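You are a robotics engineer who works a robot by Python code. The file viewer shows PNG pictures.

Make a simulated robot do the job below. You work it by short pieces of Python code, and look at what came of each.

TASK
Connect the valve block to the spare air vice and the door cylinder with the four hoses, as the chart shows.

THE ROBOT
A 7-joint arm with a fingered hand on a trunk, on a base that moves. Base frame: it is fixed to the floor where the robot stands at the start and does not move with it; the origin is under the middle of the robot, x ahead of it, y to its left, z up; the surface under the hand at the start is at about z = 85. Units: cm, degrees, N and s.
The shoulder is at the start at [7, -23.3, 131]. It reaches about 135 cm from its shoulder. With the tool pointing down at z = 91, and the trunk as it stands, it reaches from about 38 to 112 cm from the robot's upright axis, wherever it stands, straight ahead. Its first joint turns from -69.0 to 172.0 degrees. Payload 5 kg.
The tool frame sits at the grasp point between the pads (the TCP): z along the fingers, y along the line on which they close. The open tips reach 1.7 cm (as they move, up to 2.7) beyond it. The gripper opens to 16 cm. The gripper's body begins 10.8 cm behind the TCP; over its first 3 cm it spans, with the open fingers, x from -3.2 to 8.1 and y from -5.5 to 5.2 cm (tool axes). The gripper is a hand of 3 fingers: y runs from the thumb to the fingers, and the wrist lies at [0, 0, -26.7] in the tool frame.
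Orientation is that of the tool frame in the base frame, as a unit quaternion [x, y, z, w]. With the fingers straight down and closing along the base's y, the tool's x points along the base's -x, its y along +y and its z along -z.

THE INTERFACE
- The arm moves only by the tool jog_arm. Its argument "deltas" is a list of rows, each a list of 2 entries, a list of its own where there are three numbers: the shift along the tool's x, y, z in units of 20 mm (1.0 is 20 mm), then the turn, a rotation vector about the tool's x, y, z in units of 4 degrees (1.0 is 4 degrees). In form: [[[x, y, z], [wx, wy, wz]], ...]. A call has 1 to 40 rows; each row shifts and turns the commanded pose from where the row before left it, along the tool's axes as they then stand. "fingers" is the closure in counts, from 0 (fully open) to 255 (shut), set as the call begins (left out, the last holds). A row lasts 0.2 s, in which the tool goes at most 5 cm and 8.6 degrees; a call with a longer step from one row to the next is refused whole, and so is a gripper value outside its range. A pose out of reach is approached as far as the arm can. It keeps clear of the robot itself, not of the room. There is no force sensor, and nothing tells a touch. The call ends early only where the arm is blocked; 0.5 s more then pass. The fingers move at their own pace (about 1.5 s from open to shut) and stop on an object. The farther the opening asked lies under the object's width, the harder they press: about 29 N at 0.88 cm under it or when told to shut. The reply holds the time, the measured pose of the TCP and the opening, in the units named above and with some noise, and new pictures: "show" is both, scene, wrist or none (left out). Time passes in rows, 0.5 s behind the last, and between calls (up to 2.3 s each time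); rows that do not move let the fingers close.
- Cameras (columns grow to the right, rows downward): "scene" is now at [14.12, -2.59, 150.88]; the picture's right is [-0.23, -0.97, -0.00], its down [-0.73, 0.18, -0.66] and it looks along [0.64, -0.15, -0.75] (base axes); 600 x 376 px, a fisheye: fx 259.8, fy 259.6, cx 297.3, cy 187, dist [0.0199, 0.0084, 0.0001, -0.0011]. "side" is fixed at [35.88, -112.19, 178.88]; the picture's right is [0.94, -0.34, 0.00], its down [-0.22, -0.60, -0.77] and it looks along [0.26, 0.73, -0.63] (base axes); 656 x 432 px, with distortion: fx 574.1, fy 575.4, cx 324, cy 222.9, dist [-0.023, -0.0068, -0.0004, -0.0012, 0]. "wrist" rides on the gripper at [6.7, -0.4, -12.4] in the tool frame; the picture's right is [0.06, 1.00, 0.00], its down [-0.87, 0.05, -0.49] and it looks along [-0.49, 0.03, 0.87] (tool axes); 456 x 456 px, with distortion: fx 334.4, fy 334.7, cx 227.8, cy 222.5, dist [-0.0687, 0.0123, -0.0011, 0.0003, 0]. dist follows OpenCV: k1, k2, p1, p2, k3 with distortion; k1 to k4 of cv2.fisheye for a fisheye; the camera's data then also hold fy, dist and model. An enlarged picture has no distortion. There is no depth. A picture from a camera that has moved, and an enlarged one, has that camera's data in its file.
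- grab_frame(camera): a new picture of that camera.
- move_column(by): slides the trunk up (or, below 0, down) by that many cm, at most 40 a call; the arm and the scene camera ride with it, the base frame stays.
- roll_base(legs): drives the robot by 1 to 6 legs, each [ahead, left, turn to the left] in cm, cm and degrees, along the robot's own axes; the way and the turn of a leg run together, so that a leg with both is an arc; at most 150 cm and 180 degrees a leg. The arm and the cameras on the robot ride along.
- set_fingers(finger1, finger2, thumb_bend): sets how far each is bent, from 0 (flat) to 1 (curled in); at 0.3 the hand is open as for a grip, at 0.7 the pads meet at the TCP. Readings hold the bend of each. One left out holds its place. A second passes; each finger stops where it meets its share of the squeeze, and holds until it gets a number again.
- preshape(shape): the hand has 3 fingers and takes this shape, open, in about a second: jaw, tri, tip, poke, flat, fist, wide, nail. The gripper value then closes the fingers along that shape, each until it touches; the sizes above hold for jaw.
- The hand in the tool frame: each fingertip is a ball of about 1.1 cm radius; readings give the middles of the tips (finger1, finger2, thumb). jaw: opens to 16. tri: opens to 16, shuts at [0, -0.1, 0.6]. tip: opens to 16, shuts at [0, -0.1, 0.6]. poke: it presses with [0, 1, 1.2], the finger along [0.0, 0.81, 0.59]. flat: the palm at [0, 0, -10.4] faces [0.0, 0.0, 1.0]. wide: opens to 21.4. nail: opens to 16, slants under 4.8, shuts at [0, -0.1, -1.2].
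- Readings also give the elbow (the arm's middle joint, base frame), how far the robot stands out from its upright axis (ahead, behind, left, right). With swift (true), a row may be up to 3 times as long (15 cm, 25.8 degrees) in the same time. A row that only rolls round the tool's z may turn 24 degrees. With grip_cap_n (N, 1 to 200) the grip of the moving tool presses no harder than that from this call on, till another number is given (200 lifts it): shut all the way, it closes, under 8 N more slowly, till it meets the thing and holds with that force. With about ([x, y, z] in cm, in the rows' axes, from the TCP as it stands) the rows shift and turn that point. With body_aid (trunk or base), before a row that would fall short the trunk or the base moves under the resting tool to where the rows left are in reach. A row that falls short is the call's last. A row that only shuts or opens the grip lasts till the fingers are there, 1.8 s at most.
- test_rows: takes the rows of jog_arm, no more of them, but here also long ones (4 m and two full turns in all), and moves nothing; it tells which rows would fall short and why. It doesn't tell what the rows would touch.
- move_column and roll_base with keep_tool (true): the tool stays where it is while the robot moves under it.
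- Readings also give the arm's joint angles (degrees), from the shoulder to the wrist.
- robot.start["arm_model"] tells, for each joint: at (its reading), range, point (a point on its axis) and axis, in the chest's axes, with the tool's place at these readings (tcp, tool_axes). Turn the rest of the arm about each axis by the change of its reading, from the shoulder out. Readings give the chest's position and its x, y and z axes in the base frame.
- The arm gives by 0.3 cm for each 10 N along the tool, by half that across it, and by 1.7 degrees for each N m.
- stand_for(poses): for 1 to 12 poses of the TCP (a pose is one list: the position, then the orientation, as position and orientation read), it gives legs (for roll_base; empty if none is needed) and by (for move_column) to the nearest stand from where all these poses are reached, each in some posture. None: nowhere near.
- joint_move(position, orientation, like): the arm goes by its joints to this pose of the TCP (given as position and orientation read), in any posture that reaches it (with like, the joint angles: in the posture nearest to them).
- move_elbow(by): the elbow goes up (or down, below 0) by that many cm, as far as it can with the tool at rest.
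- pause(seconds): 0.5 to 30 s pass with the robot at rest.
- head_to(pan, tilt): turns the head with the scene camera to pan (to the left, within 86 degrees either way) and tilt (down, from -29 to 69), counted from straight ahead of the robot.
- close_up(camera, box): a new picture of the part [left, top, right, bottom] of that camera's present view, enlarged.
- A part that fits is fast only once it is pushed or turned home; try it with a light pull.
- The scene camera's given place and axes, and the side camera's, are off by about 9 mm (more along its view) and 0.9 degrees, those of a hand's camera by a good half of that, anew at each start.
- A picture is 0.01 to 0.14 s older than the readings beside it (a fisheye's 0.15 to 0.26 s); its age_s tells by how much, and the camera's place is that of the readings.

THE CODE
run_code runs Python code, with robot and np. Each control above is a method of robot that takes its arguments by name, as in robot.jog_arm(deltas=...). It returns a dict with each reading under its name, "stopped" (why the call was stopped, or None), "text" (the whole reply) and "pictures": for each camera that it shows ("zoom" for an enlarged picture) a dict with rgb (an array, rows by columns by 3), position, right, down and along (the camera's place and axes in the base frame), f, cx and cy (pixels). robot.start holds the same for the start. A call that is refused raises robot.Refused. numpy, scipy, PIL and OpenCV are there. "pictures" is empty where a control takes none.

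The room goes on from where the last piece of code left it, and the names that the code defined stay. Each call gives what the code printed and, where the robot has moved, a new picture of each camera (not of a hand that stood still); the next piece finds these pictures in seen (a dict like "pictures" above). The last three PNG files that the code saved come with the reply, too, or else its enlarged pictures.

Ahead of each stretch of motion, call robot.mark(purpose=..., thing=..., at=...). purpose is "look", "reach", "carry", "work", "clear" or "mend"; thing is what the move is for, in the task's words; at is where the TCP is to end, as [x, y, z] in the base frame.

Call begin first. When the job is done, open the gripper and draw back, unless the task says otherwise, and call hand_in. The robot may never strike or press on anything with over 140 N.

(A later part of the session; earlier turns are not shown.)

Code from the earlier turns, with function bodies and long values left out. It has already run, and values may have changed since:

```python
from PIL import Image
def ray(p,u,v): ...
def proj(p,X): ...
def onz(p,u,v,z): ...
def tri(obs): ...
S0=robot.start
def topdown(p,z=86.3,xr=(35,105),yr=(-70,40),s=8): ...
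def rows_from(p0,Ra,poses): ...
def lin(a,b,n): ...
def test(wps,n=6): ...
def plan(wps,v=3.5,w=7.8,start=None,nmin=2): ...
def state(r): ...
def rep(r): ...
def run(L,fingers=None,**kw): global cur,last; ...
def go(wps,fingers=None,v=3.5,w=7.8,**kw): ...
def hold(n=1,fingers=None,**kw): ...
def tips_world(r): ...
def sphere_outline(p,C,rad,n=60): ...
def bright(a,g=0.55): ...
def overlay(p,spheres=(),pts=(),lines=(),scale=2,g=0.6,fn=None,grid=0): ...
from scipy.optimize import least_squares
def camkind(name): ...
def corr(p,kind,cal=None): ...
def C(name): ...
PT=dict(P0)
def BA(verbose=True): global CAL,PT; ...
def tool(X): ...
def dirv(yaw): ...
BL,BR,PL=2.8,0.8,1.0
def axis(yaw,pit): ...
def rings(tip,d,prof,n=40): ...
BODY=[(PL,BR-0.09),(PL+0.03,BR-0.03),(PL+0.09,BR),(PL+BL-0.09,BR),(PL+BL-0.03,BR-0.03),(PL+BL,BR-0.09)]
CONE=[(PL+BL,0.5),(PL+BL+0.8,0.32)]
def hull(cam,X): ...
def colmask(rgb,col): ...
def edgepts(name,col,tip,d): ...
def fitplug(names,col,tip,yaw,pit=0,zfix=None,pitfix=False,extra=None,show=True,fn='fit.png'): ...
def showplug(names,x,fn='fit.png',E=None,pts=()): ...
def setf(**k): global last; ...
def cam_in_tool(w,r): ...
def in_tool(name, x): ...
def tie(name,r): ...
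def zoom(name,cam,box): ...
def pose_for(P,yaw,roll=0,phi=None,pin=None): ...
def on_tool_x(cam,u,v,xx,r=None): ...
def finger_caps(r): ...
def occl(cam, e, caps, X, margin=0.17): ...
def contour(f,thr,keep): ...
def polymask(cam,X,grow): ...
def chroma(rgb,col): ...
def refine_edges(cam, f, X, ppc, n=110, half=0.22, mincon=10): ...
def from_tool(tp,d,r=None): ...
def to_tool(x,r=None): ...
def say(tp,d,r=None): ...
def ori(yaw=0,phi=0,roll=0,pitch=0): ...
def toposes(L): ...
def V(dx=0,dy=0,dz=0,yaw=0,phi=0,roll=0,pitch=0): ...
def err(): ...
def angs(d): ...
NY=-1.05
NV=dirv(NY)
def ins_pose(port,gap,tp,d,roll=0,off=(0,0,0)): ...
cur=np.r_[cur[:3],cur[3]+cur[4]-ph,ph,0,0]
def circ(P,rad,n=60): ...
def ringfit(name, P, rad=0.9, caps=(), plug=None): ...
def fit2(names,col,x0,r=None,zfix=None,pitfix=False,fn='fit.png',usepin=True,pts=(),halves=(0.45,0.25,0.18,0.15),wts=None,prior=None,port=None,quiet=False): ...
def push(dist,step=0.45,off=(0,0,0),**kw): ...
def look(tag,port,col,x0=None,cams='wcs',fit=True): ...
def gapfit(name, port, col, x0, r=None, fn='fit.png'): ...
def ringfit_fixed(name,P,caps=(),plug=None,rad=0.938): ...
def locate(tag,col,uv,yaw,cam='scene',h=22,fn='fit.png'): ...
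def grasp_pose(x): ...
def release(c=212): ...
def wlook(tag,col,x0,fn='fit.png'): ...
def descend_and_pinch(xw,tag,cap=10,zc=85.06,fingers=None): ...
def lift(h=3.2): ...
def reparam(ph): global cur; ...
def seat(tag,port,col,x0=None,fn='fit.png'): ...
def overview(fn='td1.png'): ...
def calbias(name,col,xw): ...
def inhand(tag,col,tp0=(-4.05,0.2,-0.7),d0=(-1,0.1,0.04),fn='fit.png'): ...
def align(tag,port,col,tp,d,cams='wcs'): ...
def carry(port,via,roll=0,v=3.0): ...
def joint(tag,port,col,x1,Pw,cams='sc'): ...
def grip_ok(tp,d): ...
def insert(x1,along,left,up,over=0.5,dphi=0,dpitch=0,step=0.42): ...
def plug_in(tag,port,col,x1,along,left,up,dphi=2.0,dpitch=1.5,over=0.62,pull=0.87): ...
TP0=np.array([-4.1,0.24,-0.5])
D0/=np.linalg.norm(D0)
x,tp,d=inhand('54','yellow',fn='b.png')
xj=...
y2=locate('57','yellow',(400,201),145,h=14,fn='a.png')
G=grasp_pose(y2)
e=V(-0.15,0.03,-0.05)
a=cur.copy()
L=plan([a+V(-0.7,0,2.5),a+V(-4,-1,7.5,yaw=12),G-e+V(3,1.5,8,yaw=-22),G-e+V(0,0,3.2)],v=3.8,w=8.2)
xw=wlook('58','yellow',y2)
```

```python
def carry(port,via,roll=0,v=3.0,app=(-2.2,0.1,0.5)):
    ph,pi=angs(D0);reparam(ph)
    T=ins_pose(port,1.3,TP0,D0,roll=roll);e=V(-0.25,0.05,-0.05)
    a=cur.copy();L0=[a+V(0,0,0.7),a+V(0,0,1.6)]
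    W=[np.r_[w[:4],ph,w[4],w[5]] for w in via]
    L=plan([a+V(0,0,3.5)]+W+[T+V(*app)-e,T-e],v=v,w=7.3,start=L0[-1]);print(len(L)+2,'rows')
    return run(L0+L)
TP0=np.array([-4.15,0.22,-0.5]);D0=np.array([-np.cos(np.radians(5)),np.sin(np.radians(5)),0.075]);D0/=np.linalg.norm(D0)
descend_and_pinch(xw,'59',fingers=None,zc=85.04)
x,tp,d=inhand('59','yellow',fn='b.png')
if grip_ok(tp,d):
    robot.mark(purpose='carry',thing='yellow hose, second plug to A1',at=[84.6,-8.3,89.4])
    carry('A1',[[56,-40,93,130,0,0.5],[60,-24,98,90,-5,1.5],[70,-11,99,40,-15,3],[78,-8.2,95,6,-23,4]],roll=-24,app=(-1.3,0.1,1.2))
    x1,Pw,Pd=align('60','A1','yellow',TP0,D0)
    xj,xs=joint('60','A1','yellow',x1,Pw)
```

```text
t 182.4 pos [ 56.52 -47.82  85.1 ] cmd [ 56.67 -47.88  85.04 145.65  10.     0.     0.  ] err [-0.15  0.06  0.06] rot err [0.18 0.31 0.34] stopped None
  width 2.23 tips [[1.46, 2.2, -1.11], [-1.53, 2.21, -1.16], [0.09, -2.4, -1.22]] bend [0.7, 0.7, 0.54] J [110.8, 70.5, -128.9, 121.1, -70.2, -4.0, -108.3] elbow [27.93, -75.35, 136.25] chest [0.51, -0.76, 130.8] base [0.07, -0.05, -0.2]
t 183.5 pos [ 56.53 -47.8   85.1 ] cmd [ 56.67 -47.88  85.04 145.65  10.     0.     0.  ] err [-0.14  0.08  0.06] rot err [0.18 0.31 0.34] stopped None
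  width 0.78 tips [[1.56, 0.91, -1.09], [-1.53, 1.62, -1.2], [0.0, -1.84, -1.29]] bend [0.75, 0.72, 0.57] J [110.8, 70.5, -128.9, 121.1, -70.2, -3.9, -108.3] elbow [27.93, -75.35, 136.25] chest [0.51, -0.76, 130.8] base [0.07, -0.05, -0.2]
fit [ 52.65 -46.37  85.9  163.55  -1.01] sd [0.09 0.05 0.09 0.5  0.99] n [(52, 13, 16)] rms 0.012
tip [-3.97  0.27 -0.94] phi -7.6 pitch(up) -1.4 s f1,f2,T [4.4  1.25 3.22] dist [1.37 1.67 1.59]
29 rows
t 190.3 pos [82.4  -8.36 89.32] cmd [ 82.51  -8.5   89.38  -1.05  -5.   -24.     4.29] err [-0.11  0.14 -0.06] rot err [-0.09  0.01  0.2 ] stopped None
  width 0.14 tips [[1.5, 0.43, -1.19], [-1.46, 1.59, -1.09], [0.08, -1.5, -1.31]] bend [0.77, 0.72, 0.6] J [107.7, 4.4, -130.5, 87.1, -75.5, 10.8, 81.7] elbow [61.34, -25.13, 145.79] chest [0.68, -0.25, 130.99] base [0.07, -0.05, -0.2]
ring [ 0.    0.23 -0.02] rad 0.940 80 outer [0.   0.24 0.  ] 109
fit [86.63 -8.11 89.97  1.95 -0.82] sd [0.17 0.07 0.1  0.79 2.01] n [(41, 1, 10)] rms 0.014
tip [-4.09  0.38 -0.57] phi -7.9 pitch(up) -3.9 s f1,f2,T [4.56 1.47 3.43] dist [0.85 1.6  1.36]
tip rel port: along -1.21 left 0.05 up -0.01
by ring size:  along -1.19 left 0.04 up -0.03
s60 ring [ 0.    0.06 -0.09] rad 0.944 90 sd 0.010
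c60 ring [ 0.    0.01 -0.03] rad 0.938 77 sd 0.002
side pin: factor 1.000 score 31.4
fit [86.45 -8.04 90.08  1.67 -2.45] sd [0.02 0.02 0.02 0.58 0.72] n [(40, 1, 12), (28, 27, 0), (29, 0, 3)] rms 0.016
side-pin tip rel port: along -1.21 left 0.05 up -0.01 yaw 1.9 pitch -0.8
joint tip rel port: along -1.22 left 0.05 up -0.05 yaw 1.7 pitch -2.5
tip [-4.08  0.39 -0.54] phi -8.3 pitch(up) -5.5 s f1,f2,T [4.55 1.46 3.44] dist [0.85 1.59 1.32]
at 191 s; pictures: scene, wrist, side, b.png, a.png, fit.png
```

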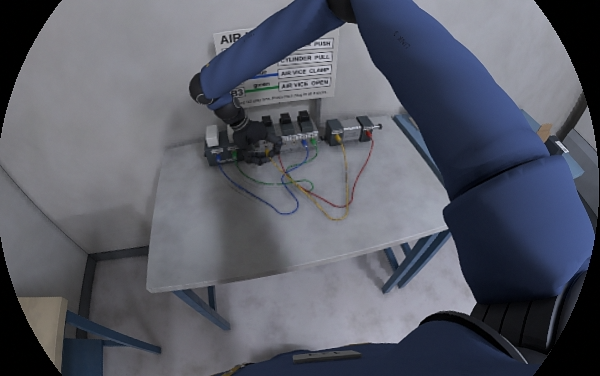

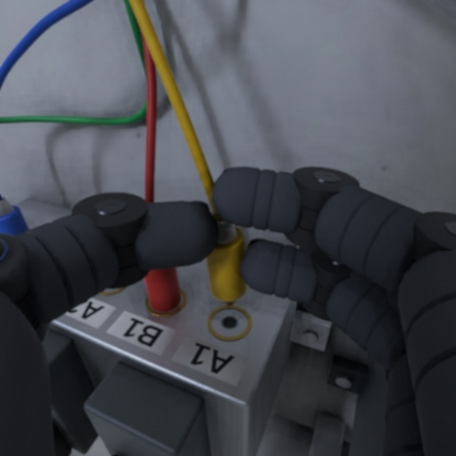

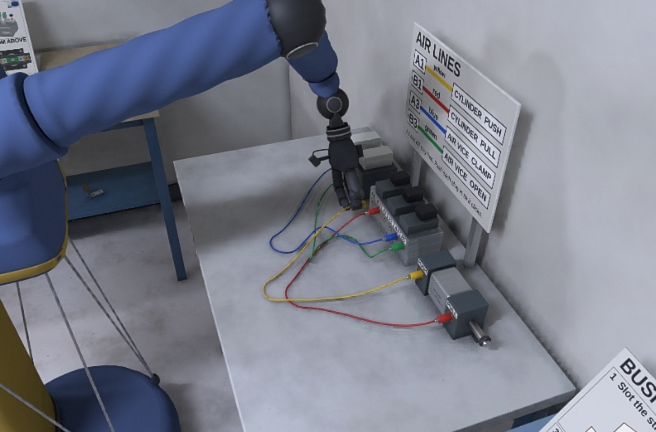

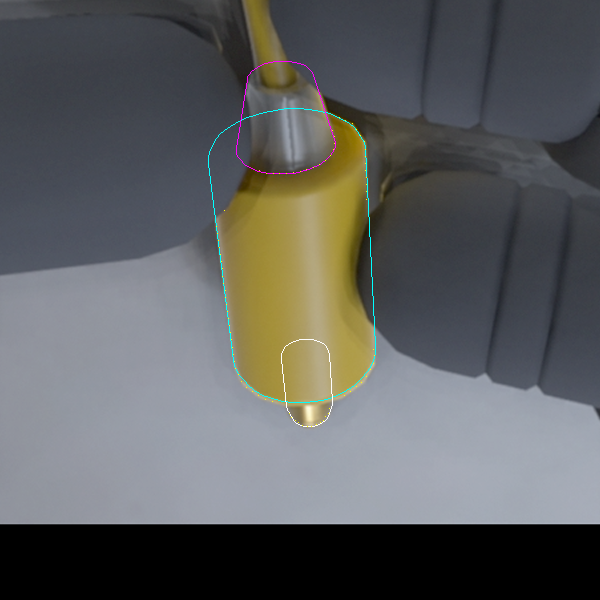

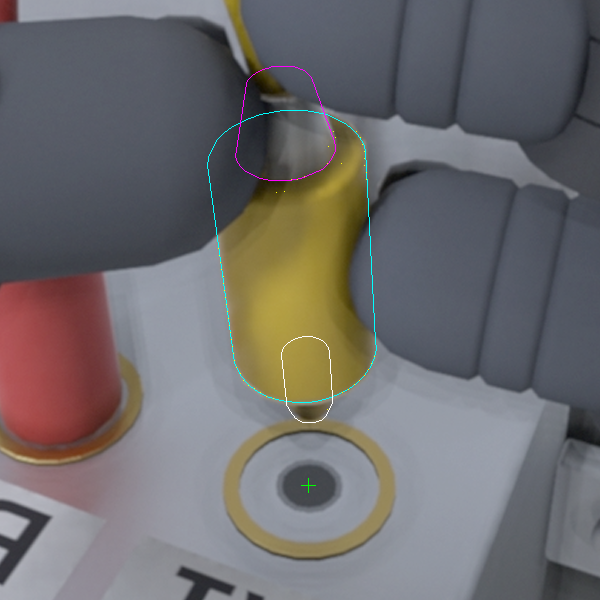

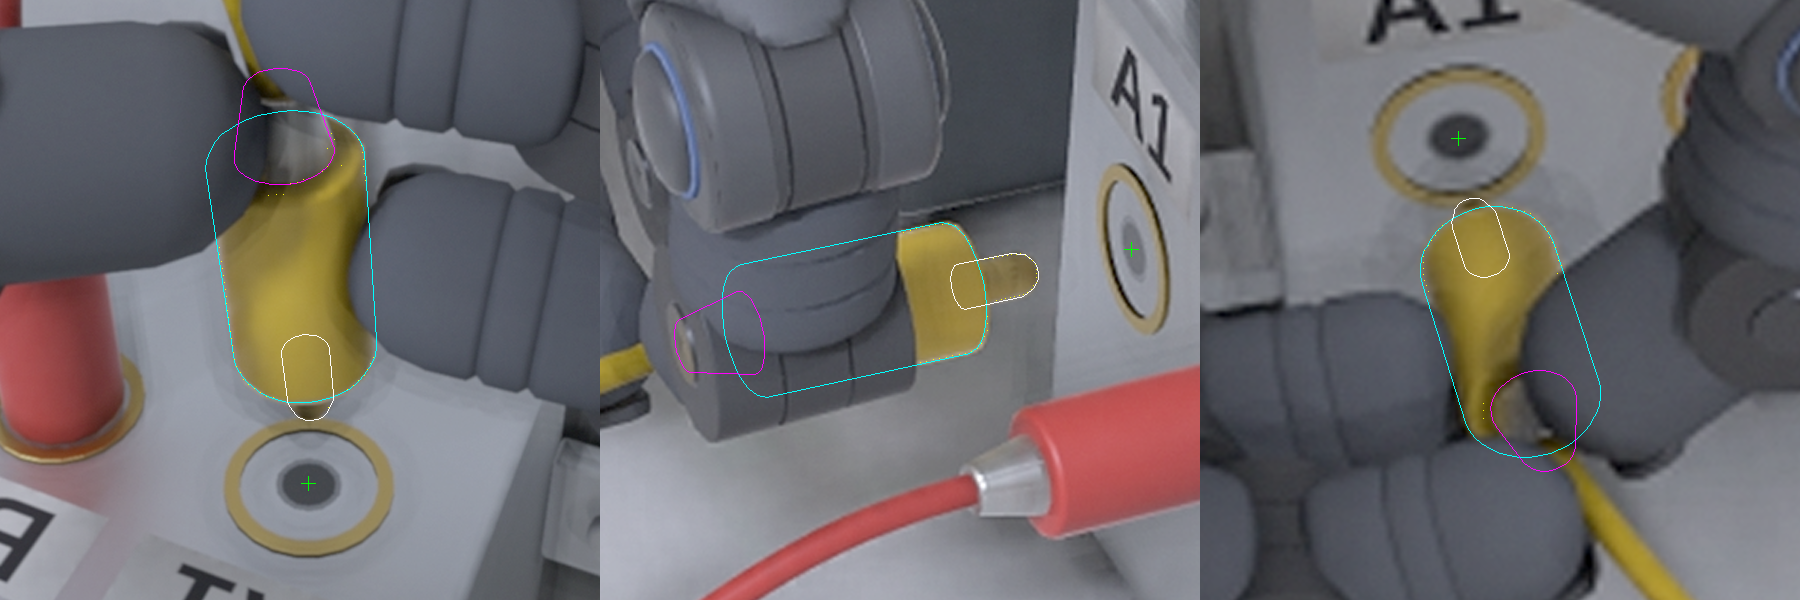

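```python
xg=plug_in('61','A1','yellow',xj,-1.22,0.05,-0.03,dphi=2.2,dpitch=0)
```

```text
pre -1.103493518588981 1.1957949377803843 post 0.0 0.0
t 192.8 pos [84.76 -8.32 89.29] cmd [ 85.36  -8.53  89.28  -1.05  -6.1  -24.     5.48] err [-0.6   0.21  0.01] rot err [ 0.28  0.09 -0.  ] stopped None
  width 0.16 tips [[1.5, 0.43, -1.19], [-1.46, 1.59, -1.09], [0.08, -1.5, -1.31]] bend [0.76, 0.72, 0.6] J [107.5, 3.6, -131.6, 83.8, -74.3, 11.1, 80.6] elbow [61.43, -24.13, 145.16] chest [0.48, -0.37, 130.75] base [0.06, -0.05, -0.2]
w61a depth 1.66 yaw 2.4 pitch 14.8 ring [ 0.    0.05 -0.15] 39 edges 41 7
t 193.7 pos [84.49 -8.38 89.13] cmd [ 84.49  -8.52  89.28  -1.05  -6.1  -24.     5.48] err [-0.    0.14 -0.15] rot err [ 0.28 -0.05 -0.09] stopped None
  width 0.1 tips [[1.5, 0.43, -1.19], [-1.46, 1.59, -1.09], [0.08, -1.5, -1.31]] bend [0.77, 0.72, 0.6] J [107.6, 3.8, -131.3, 84.7, -74.5, 10.7, 81.4] elbow [61.15, -23.88, 145.44] chest [0.87, -0.25, 130.73] base [0.09, -0.05, -0.2]
w61b depth 1.03 yaw 0.3 pitch -0.1 ring [ 0.    0.15 -0.11] 37 edges 71 16
at 194 s; pictures: scene, wrist, side, a.png, b.png
```

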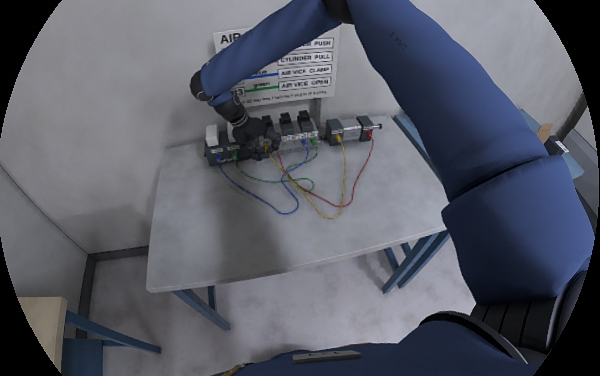

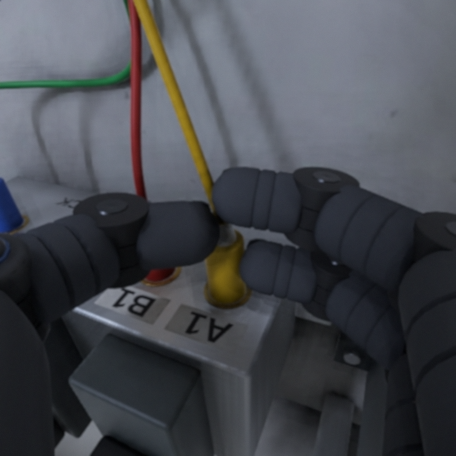

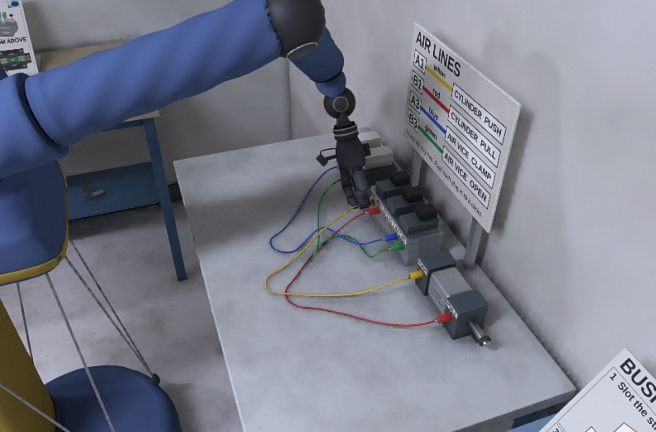

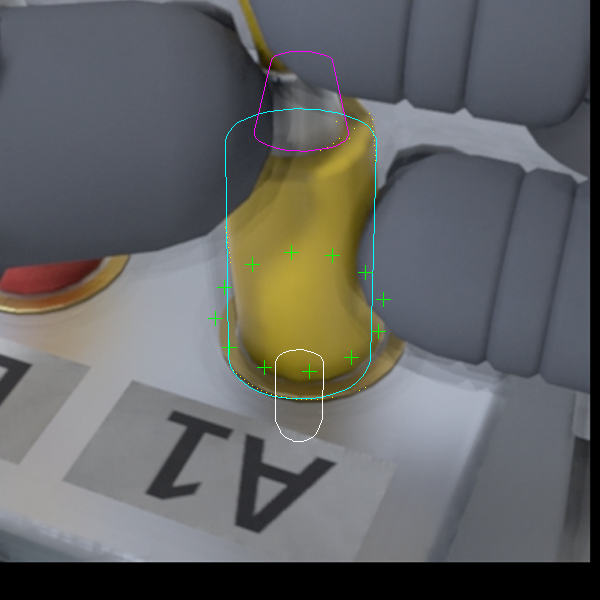

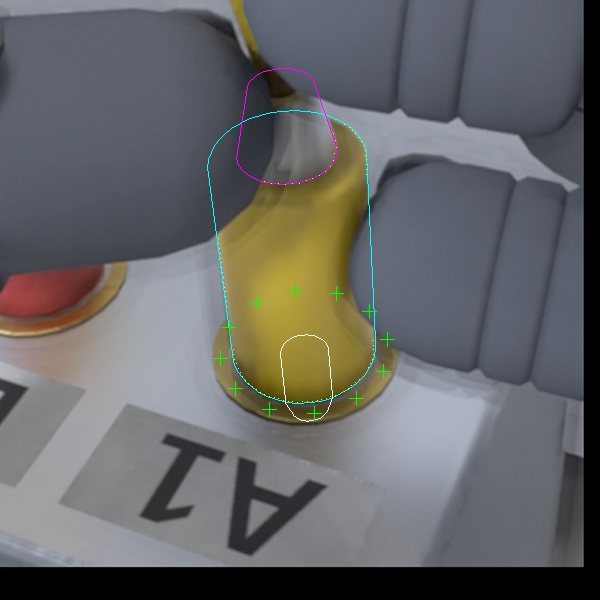

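```python
robot.mark(purpose='clear',thing='yellow plug in A1',at=[66,-15,112])
release(217)
a=cur.copy()
go([a+V(-0.5,0.9,2.4),a+V(-3,1.2,8,roll=6)],v=3)
go([[66,-15,112,NY,0,0,0]],fingers=0,v=3.6)
zoom('sF1','side',[330,150,395,225]);zoom('sF2','side',[362,192,422,262]);zoom('sF3','side',[398,258,473,333])
```

```text
t 194.9 pos [84.38 -8.36 89.21] cmd [ 84.49  -8.52  89.28  -1.05  -6.1  -24.     5.48] err [-0.11  0.16 -0.07] rot err [ 0.29  0.2  -0.03] stopped None
  width 2.31 tips [[1.47, 2.22, -1.14], [-1.48, 2.36, -1.2], [0.01, -2.4, -1.33]] bend [0.69, 0.69, 0.54] J [107.6, 3.8, -131.2, 84.9, -74.5, 10.7, 81.4] elbow [61.4, -24.43, 145.65] chest [0.67, -0.14, 130.85] base [0.06, -0.05, -0.2]
t 196.4 pos [81.4  -7.11 97.25] cmd [ 81.49  -7.32  97.28  -1.05  -6.1  -18.     5.48] err [-0.09  0.21 -0.03] rot err [ 0.08 -0.3   0.29] stopped None
  width 2.31 tips [[1.49, 2.29, -1.01], [-1.48, 2.36, -1.2], [0.01, -2.4, -1.33]] bend [0.69, 0.69, 0.54] J [113.7, 9.3, -125.8, 93.4, -74.6, 12.7, 83.9] elbow [59.23, -29.38, 151.25] chest [0.71, -0.36, 130.87] base [0.07, -0.05, -0.2]
t 198.3 pos [ 65.9  -14.73 112.  ] cmd [ 66.   -15.   112.    -1.05   0.     0.     0.  ] err [-0.1   0.27  0.  ] rot err [-0.11  0.    0.25] stopped None
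  width 16.03 tips [[1.56, 9.09, 0.72], [-1.54, 9.01, 0.69], [0.07, -9.37, 0.54]] bend [0.3, 0.3, 0.27] J [126.5, 34.3, -116.4, 118.8, -71.9, 23.5, 82.2] elbow [46.69, -52.22, 158.53] chest [0.45, -0.39, 130.94] base [0.07, -0.05, -0.2]
at 198 s; pictures: scene, wrist, side, 306_zoom.png, 307_zoom.png, 308_zoom.png
```

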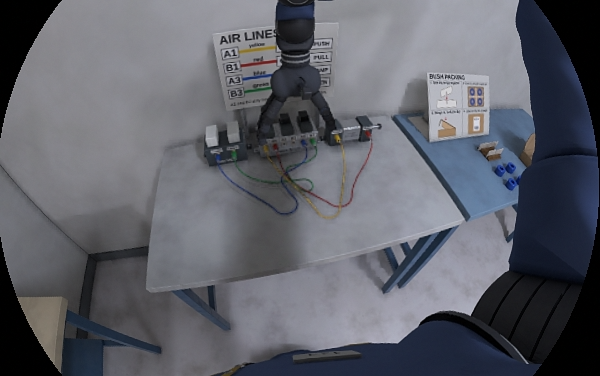

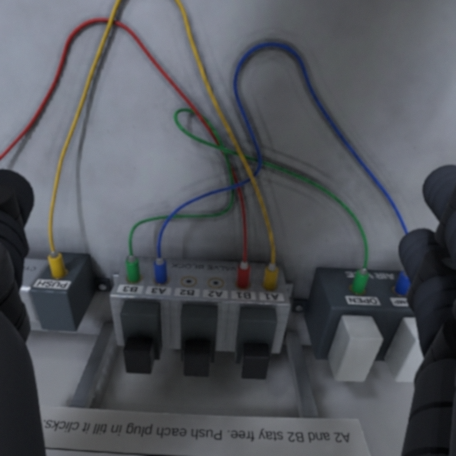

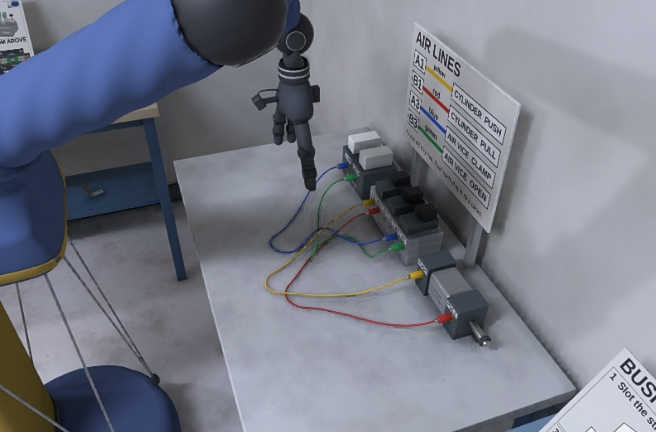

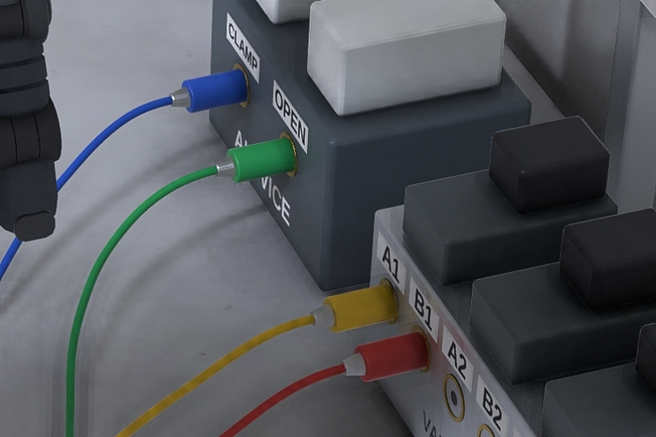

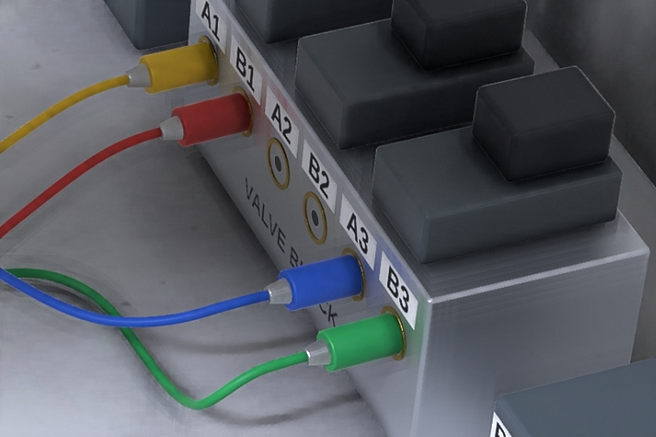

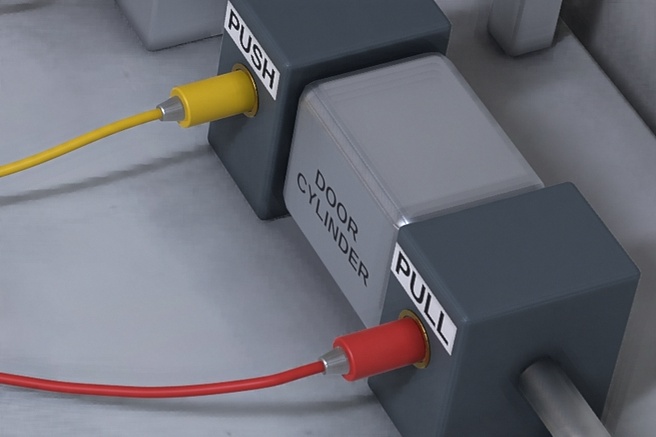

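```python
ref={'A1':'s_valve','B1':'s_valve','A3':'s_valve','B3':'s_valve','CLAMP':'s_vice','OPEN':'s_vice','PUSH':'s_cyl','PULL':'s_cyl'}
cols={'A1':'yellow','B1':'red','A3':'blue','B3':'green','CLAMP':'blue','OPEN':'green','PUSH':'yellow','PULL':'red'}
tiles=[]
for k in ref:
    Pr=ringfit(ref[k],PT[k])[1]+0.02*NV
    q=proj(corr(S0['pictures']['side'],'side'),Pr-1.5*NV)[0];zoom('sV'+k,'side',[q[0]-20,q[1]-14,q[0]+20,q[1]+14])
    cam=C('sV'+k);ppc=cam['f']/np.linalg.norm(Pr-cam['position']);x=np.array([1.0,0.]);fc=chroma(cam['rgb'],cols[k])
    mk=lambda x:np.r_[Pr+x[0]*axis(NY,x[1]),NY,x[1]]
    for half in [0.25,0.15]:
        X=mk(x);d=axis(*X[3:]);eb=refine_edges(cam,fc,rings(X[:3],d,BODY),ppc,half=half,n=160)
        def sdist(e,prof,X):
            _,eq=hull(cam,rings(X[:3],axis(*X[3:]),prof));return (e@eq[:,:2].T+eq[:,2]).max(1)/ppc
        eb=eb[sdist(eb,CONE+[(PL+BL+2,0.25)],X)>0.1]
        if cols[k]=='yellow': eb=eb[np.linalg.norm(eb-proj(cam,Pr)[0],axis=1)>1.15*ppc]
        s=least_squares(lambda y:sdist(eb,BODY,mk(y[:2]))+y[2],np.r_[x,0.02],loss='cauchy',f_scale=0.03);x=s.x[:2]
    print(k,cols[k],'depth %.2f pitch %.1f'%tuple(x))
    showplug(['sV'+k],mk(np.array([1.0,x[1]])),'t.png');tiles.append(np.array(Image.open('t.png'))[130:470,100:500])
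Image.fromarray(np.concatenate([np.concatenate(tiles[:4],1),np.concatenate(tiles[4:],1)],0)).save('a.png')
now=robot.grab_frame(camera='side')['pictures']['side']['rgb']
Image.fromarray(np.concatenate([S0['pictures']['side']['rgb'],now],1)).save('b.png')
```

```text
A1 yellow depth 1.05 pitch 1.8
B1 red depth 1.12 pitch 3.4
A3 blue depth 1.09 pitch 1.7
B3 green depth 1.13 pitch 3.6
CLAMP blue depth 1.06 pitch 2.3
OPEN green depth 1.07 pitch 1.8
PUSH yellow depth 1.05 pitch 2.3
PULL red depth 1.17 pitch 2.8
at 198 s; pictures: t.png, a.png, b.png
```

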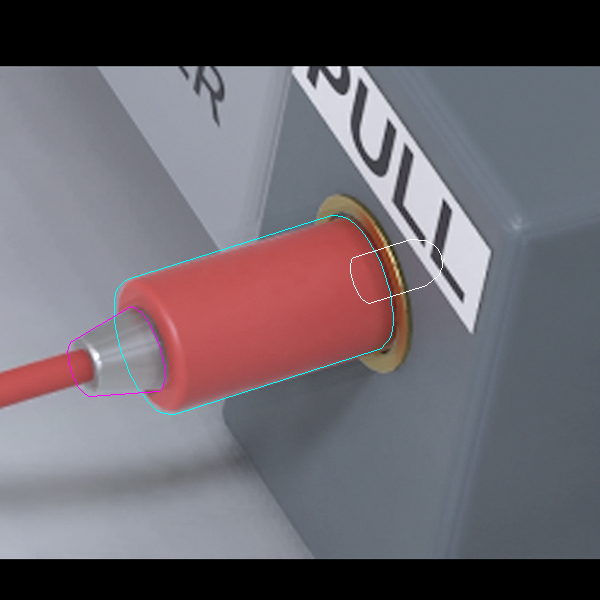

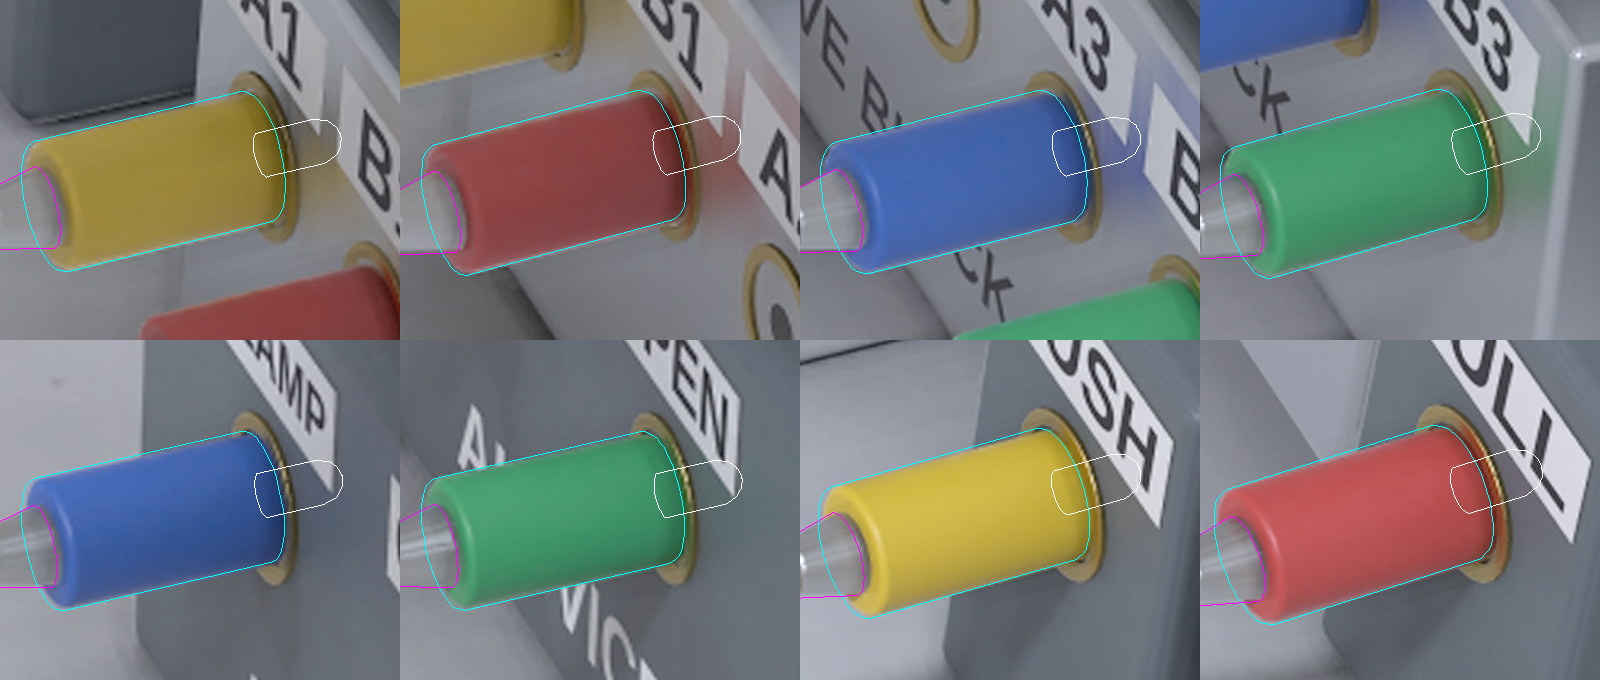

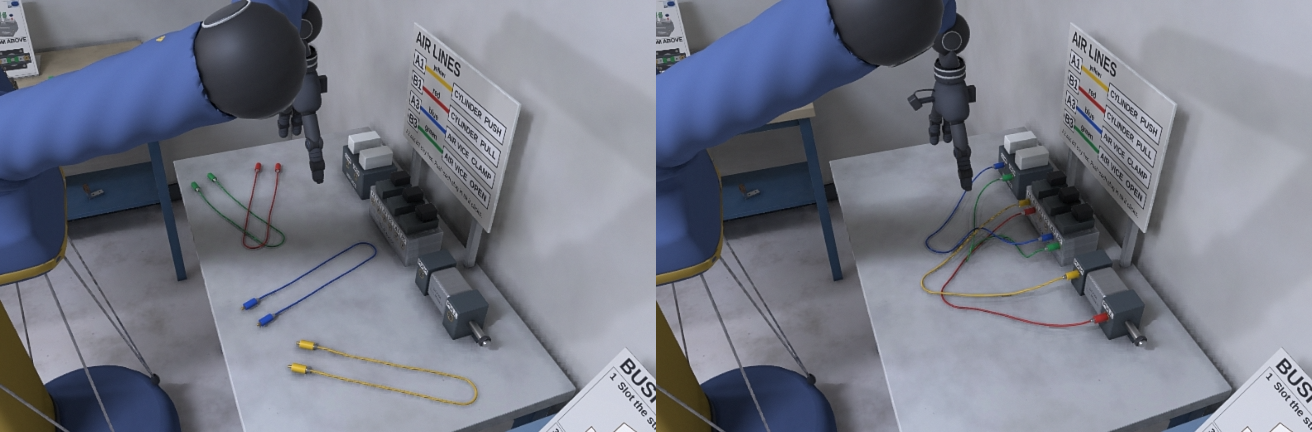

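Request:
hand_in()

```text
Handed in.
```

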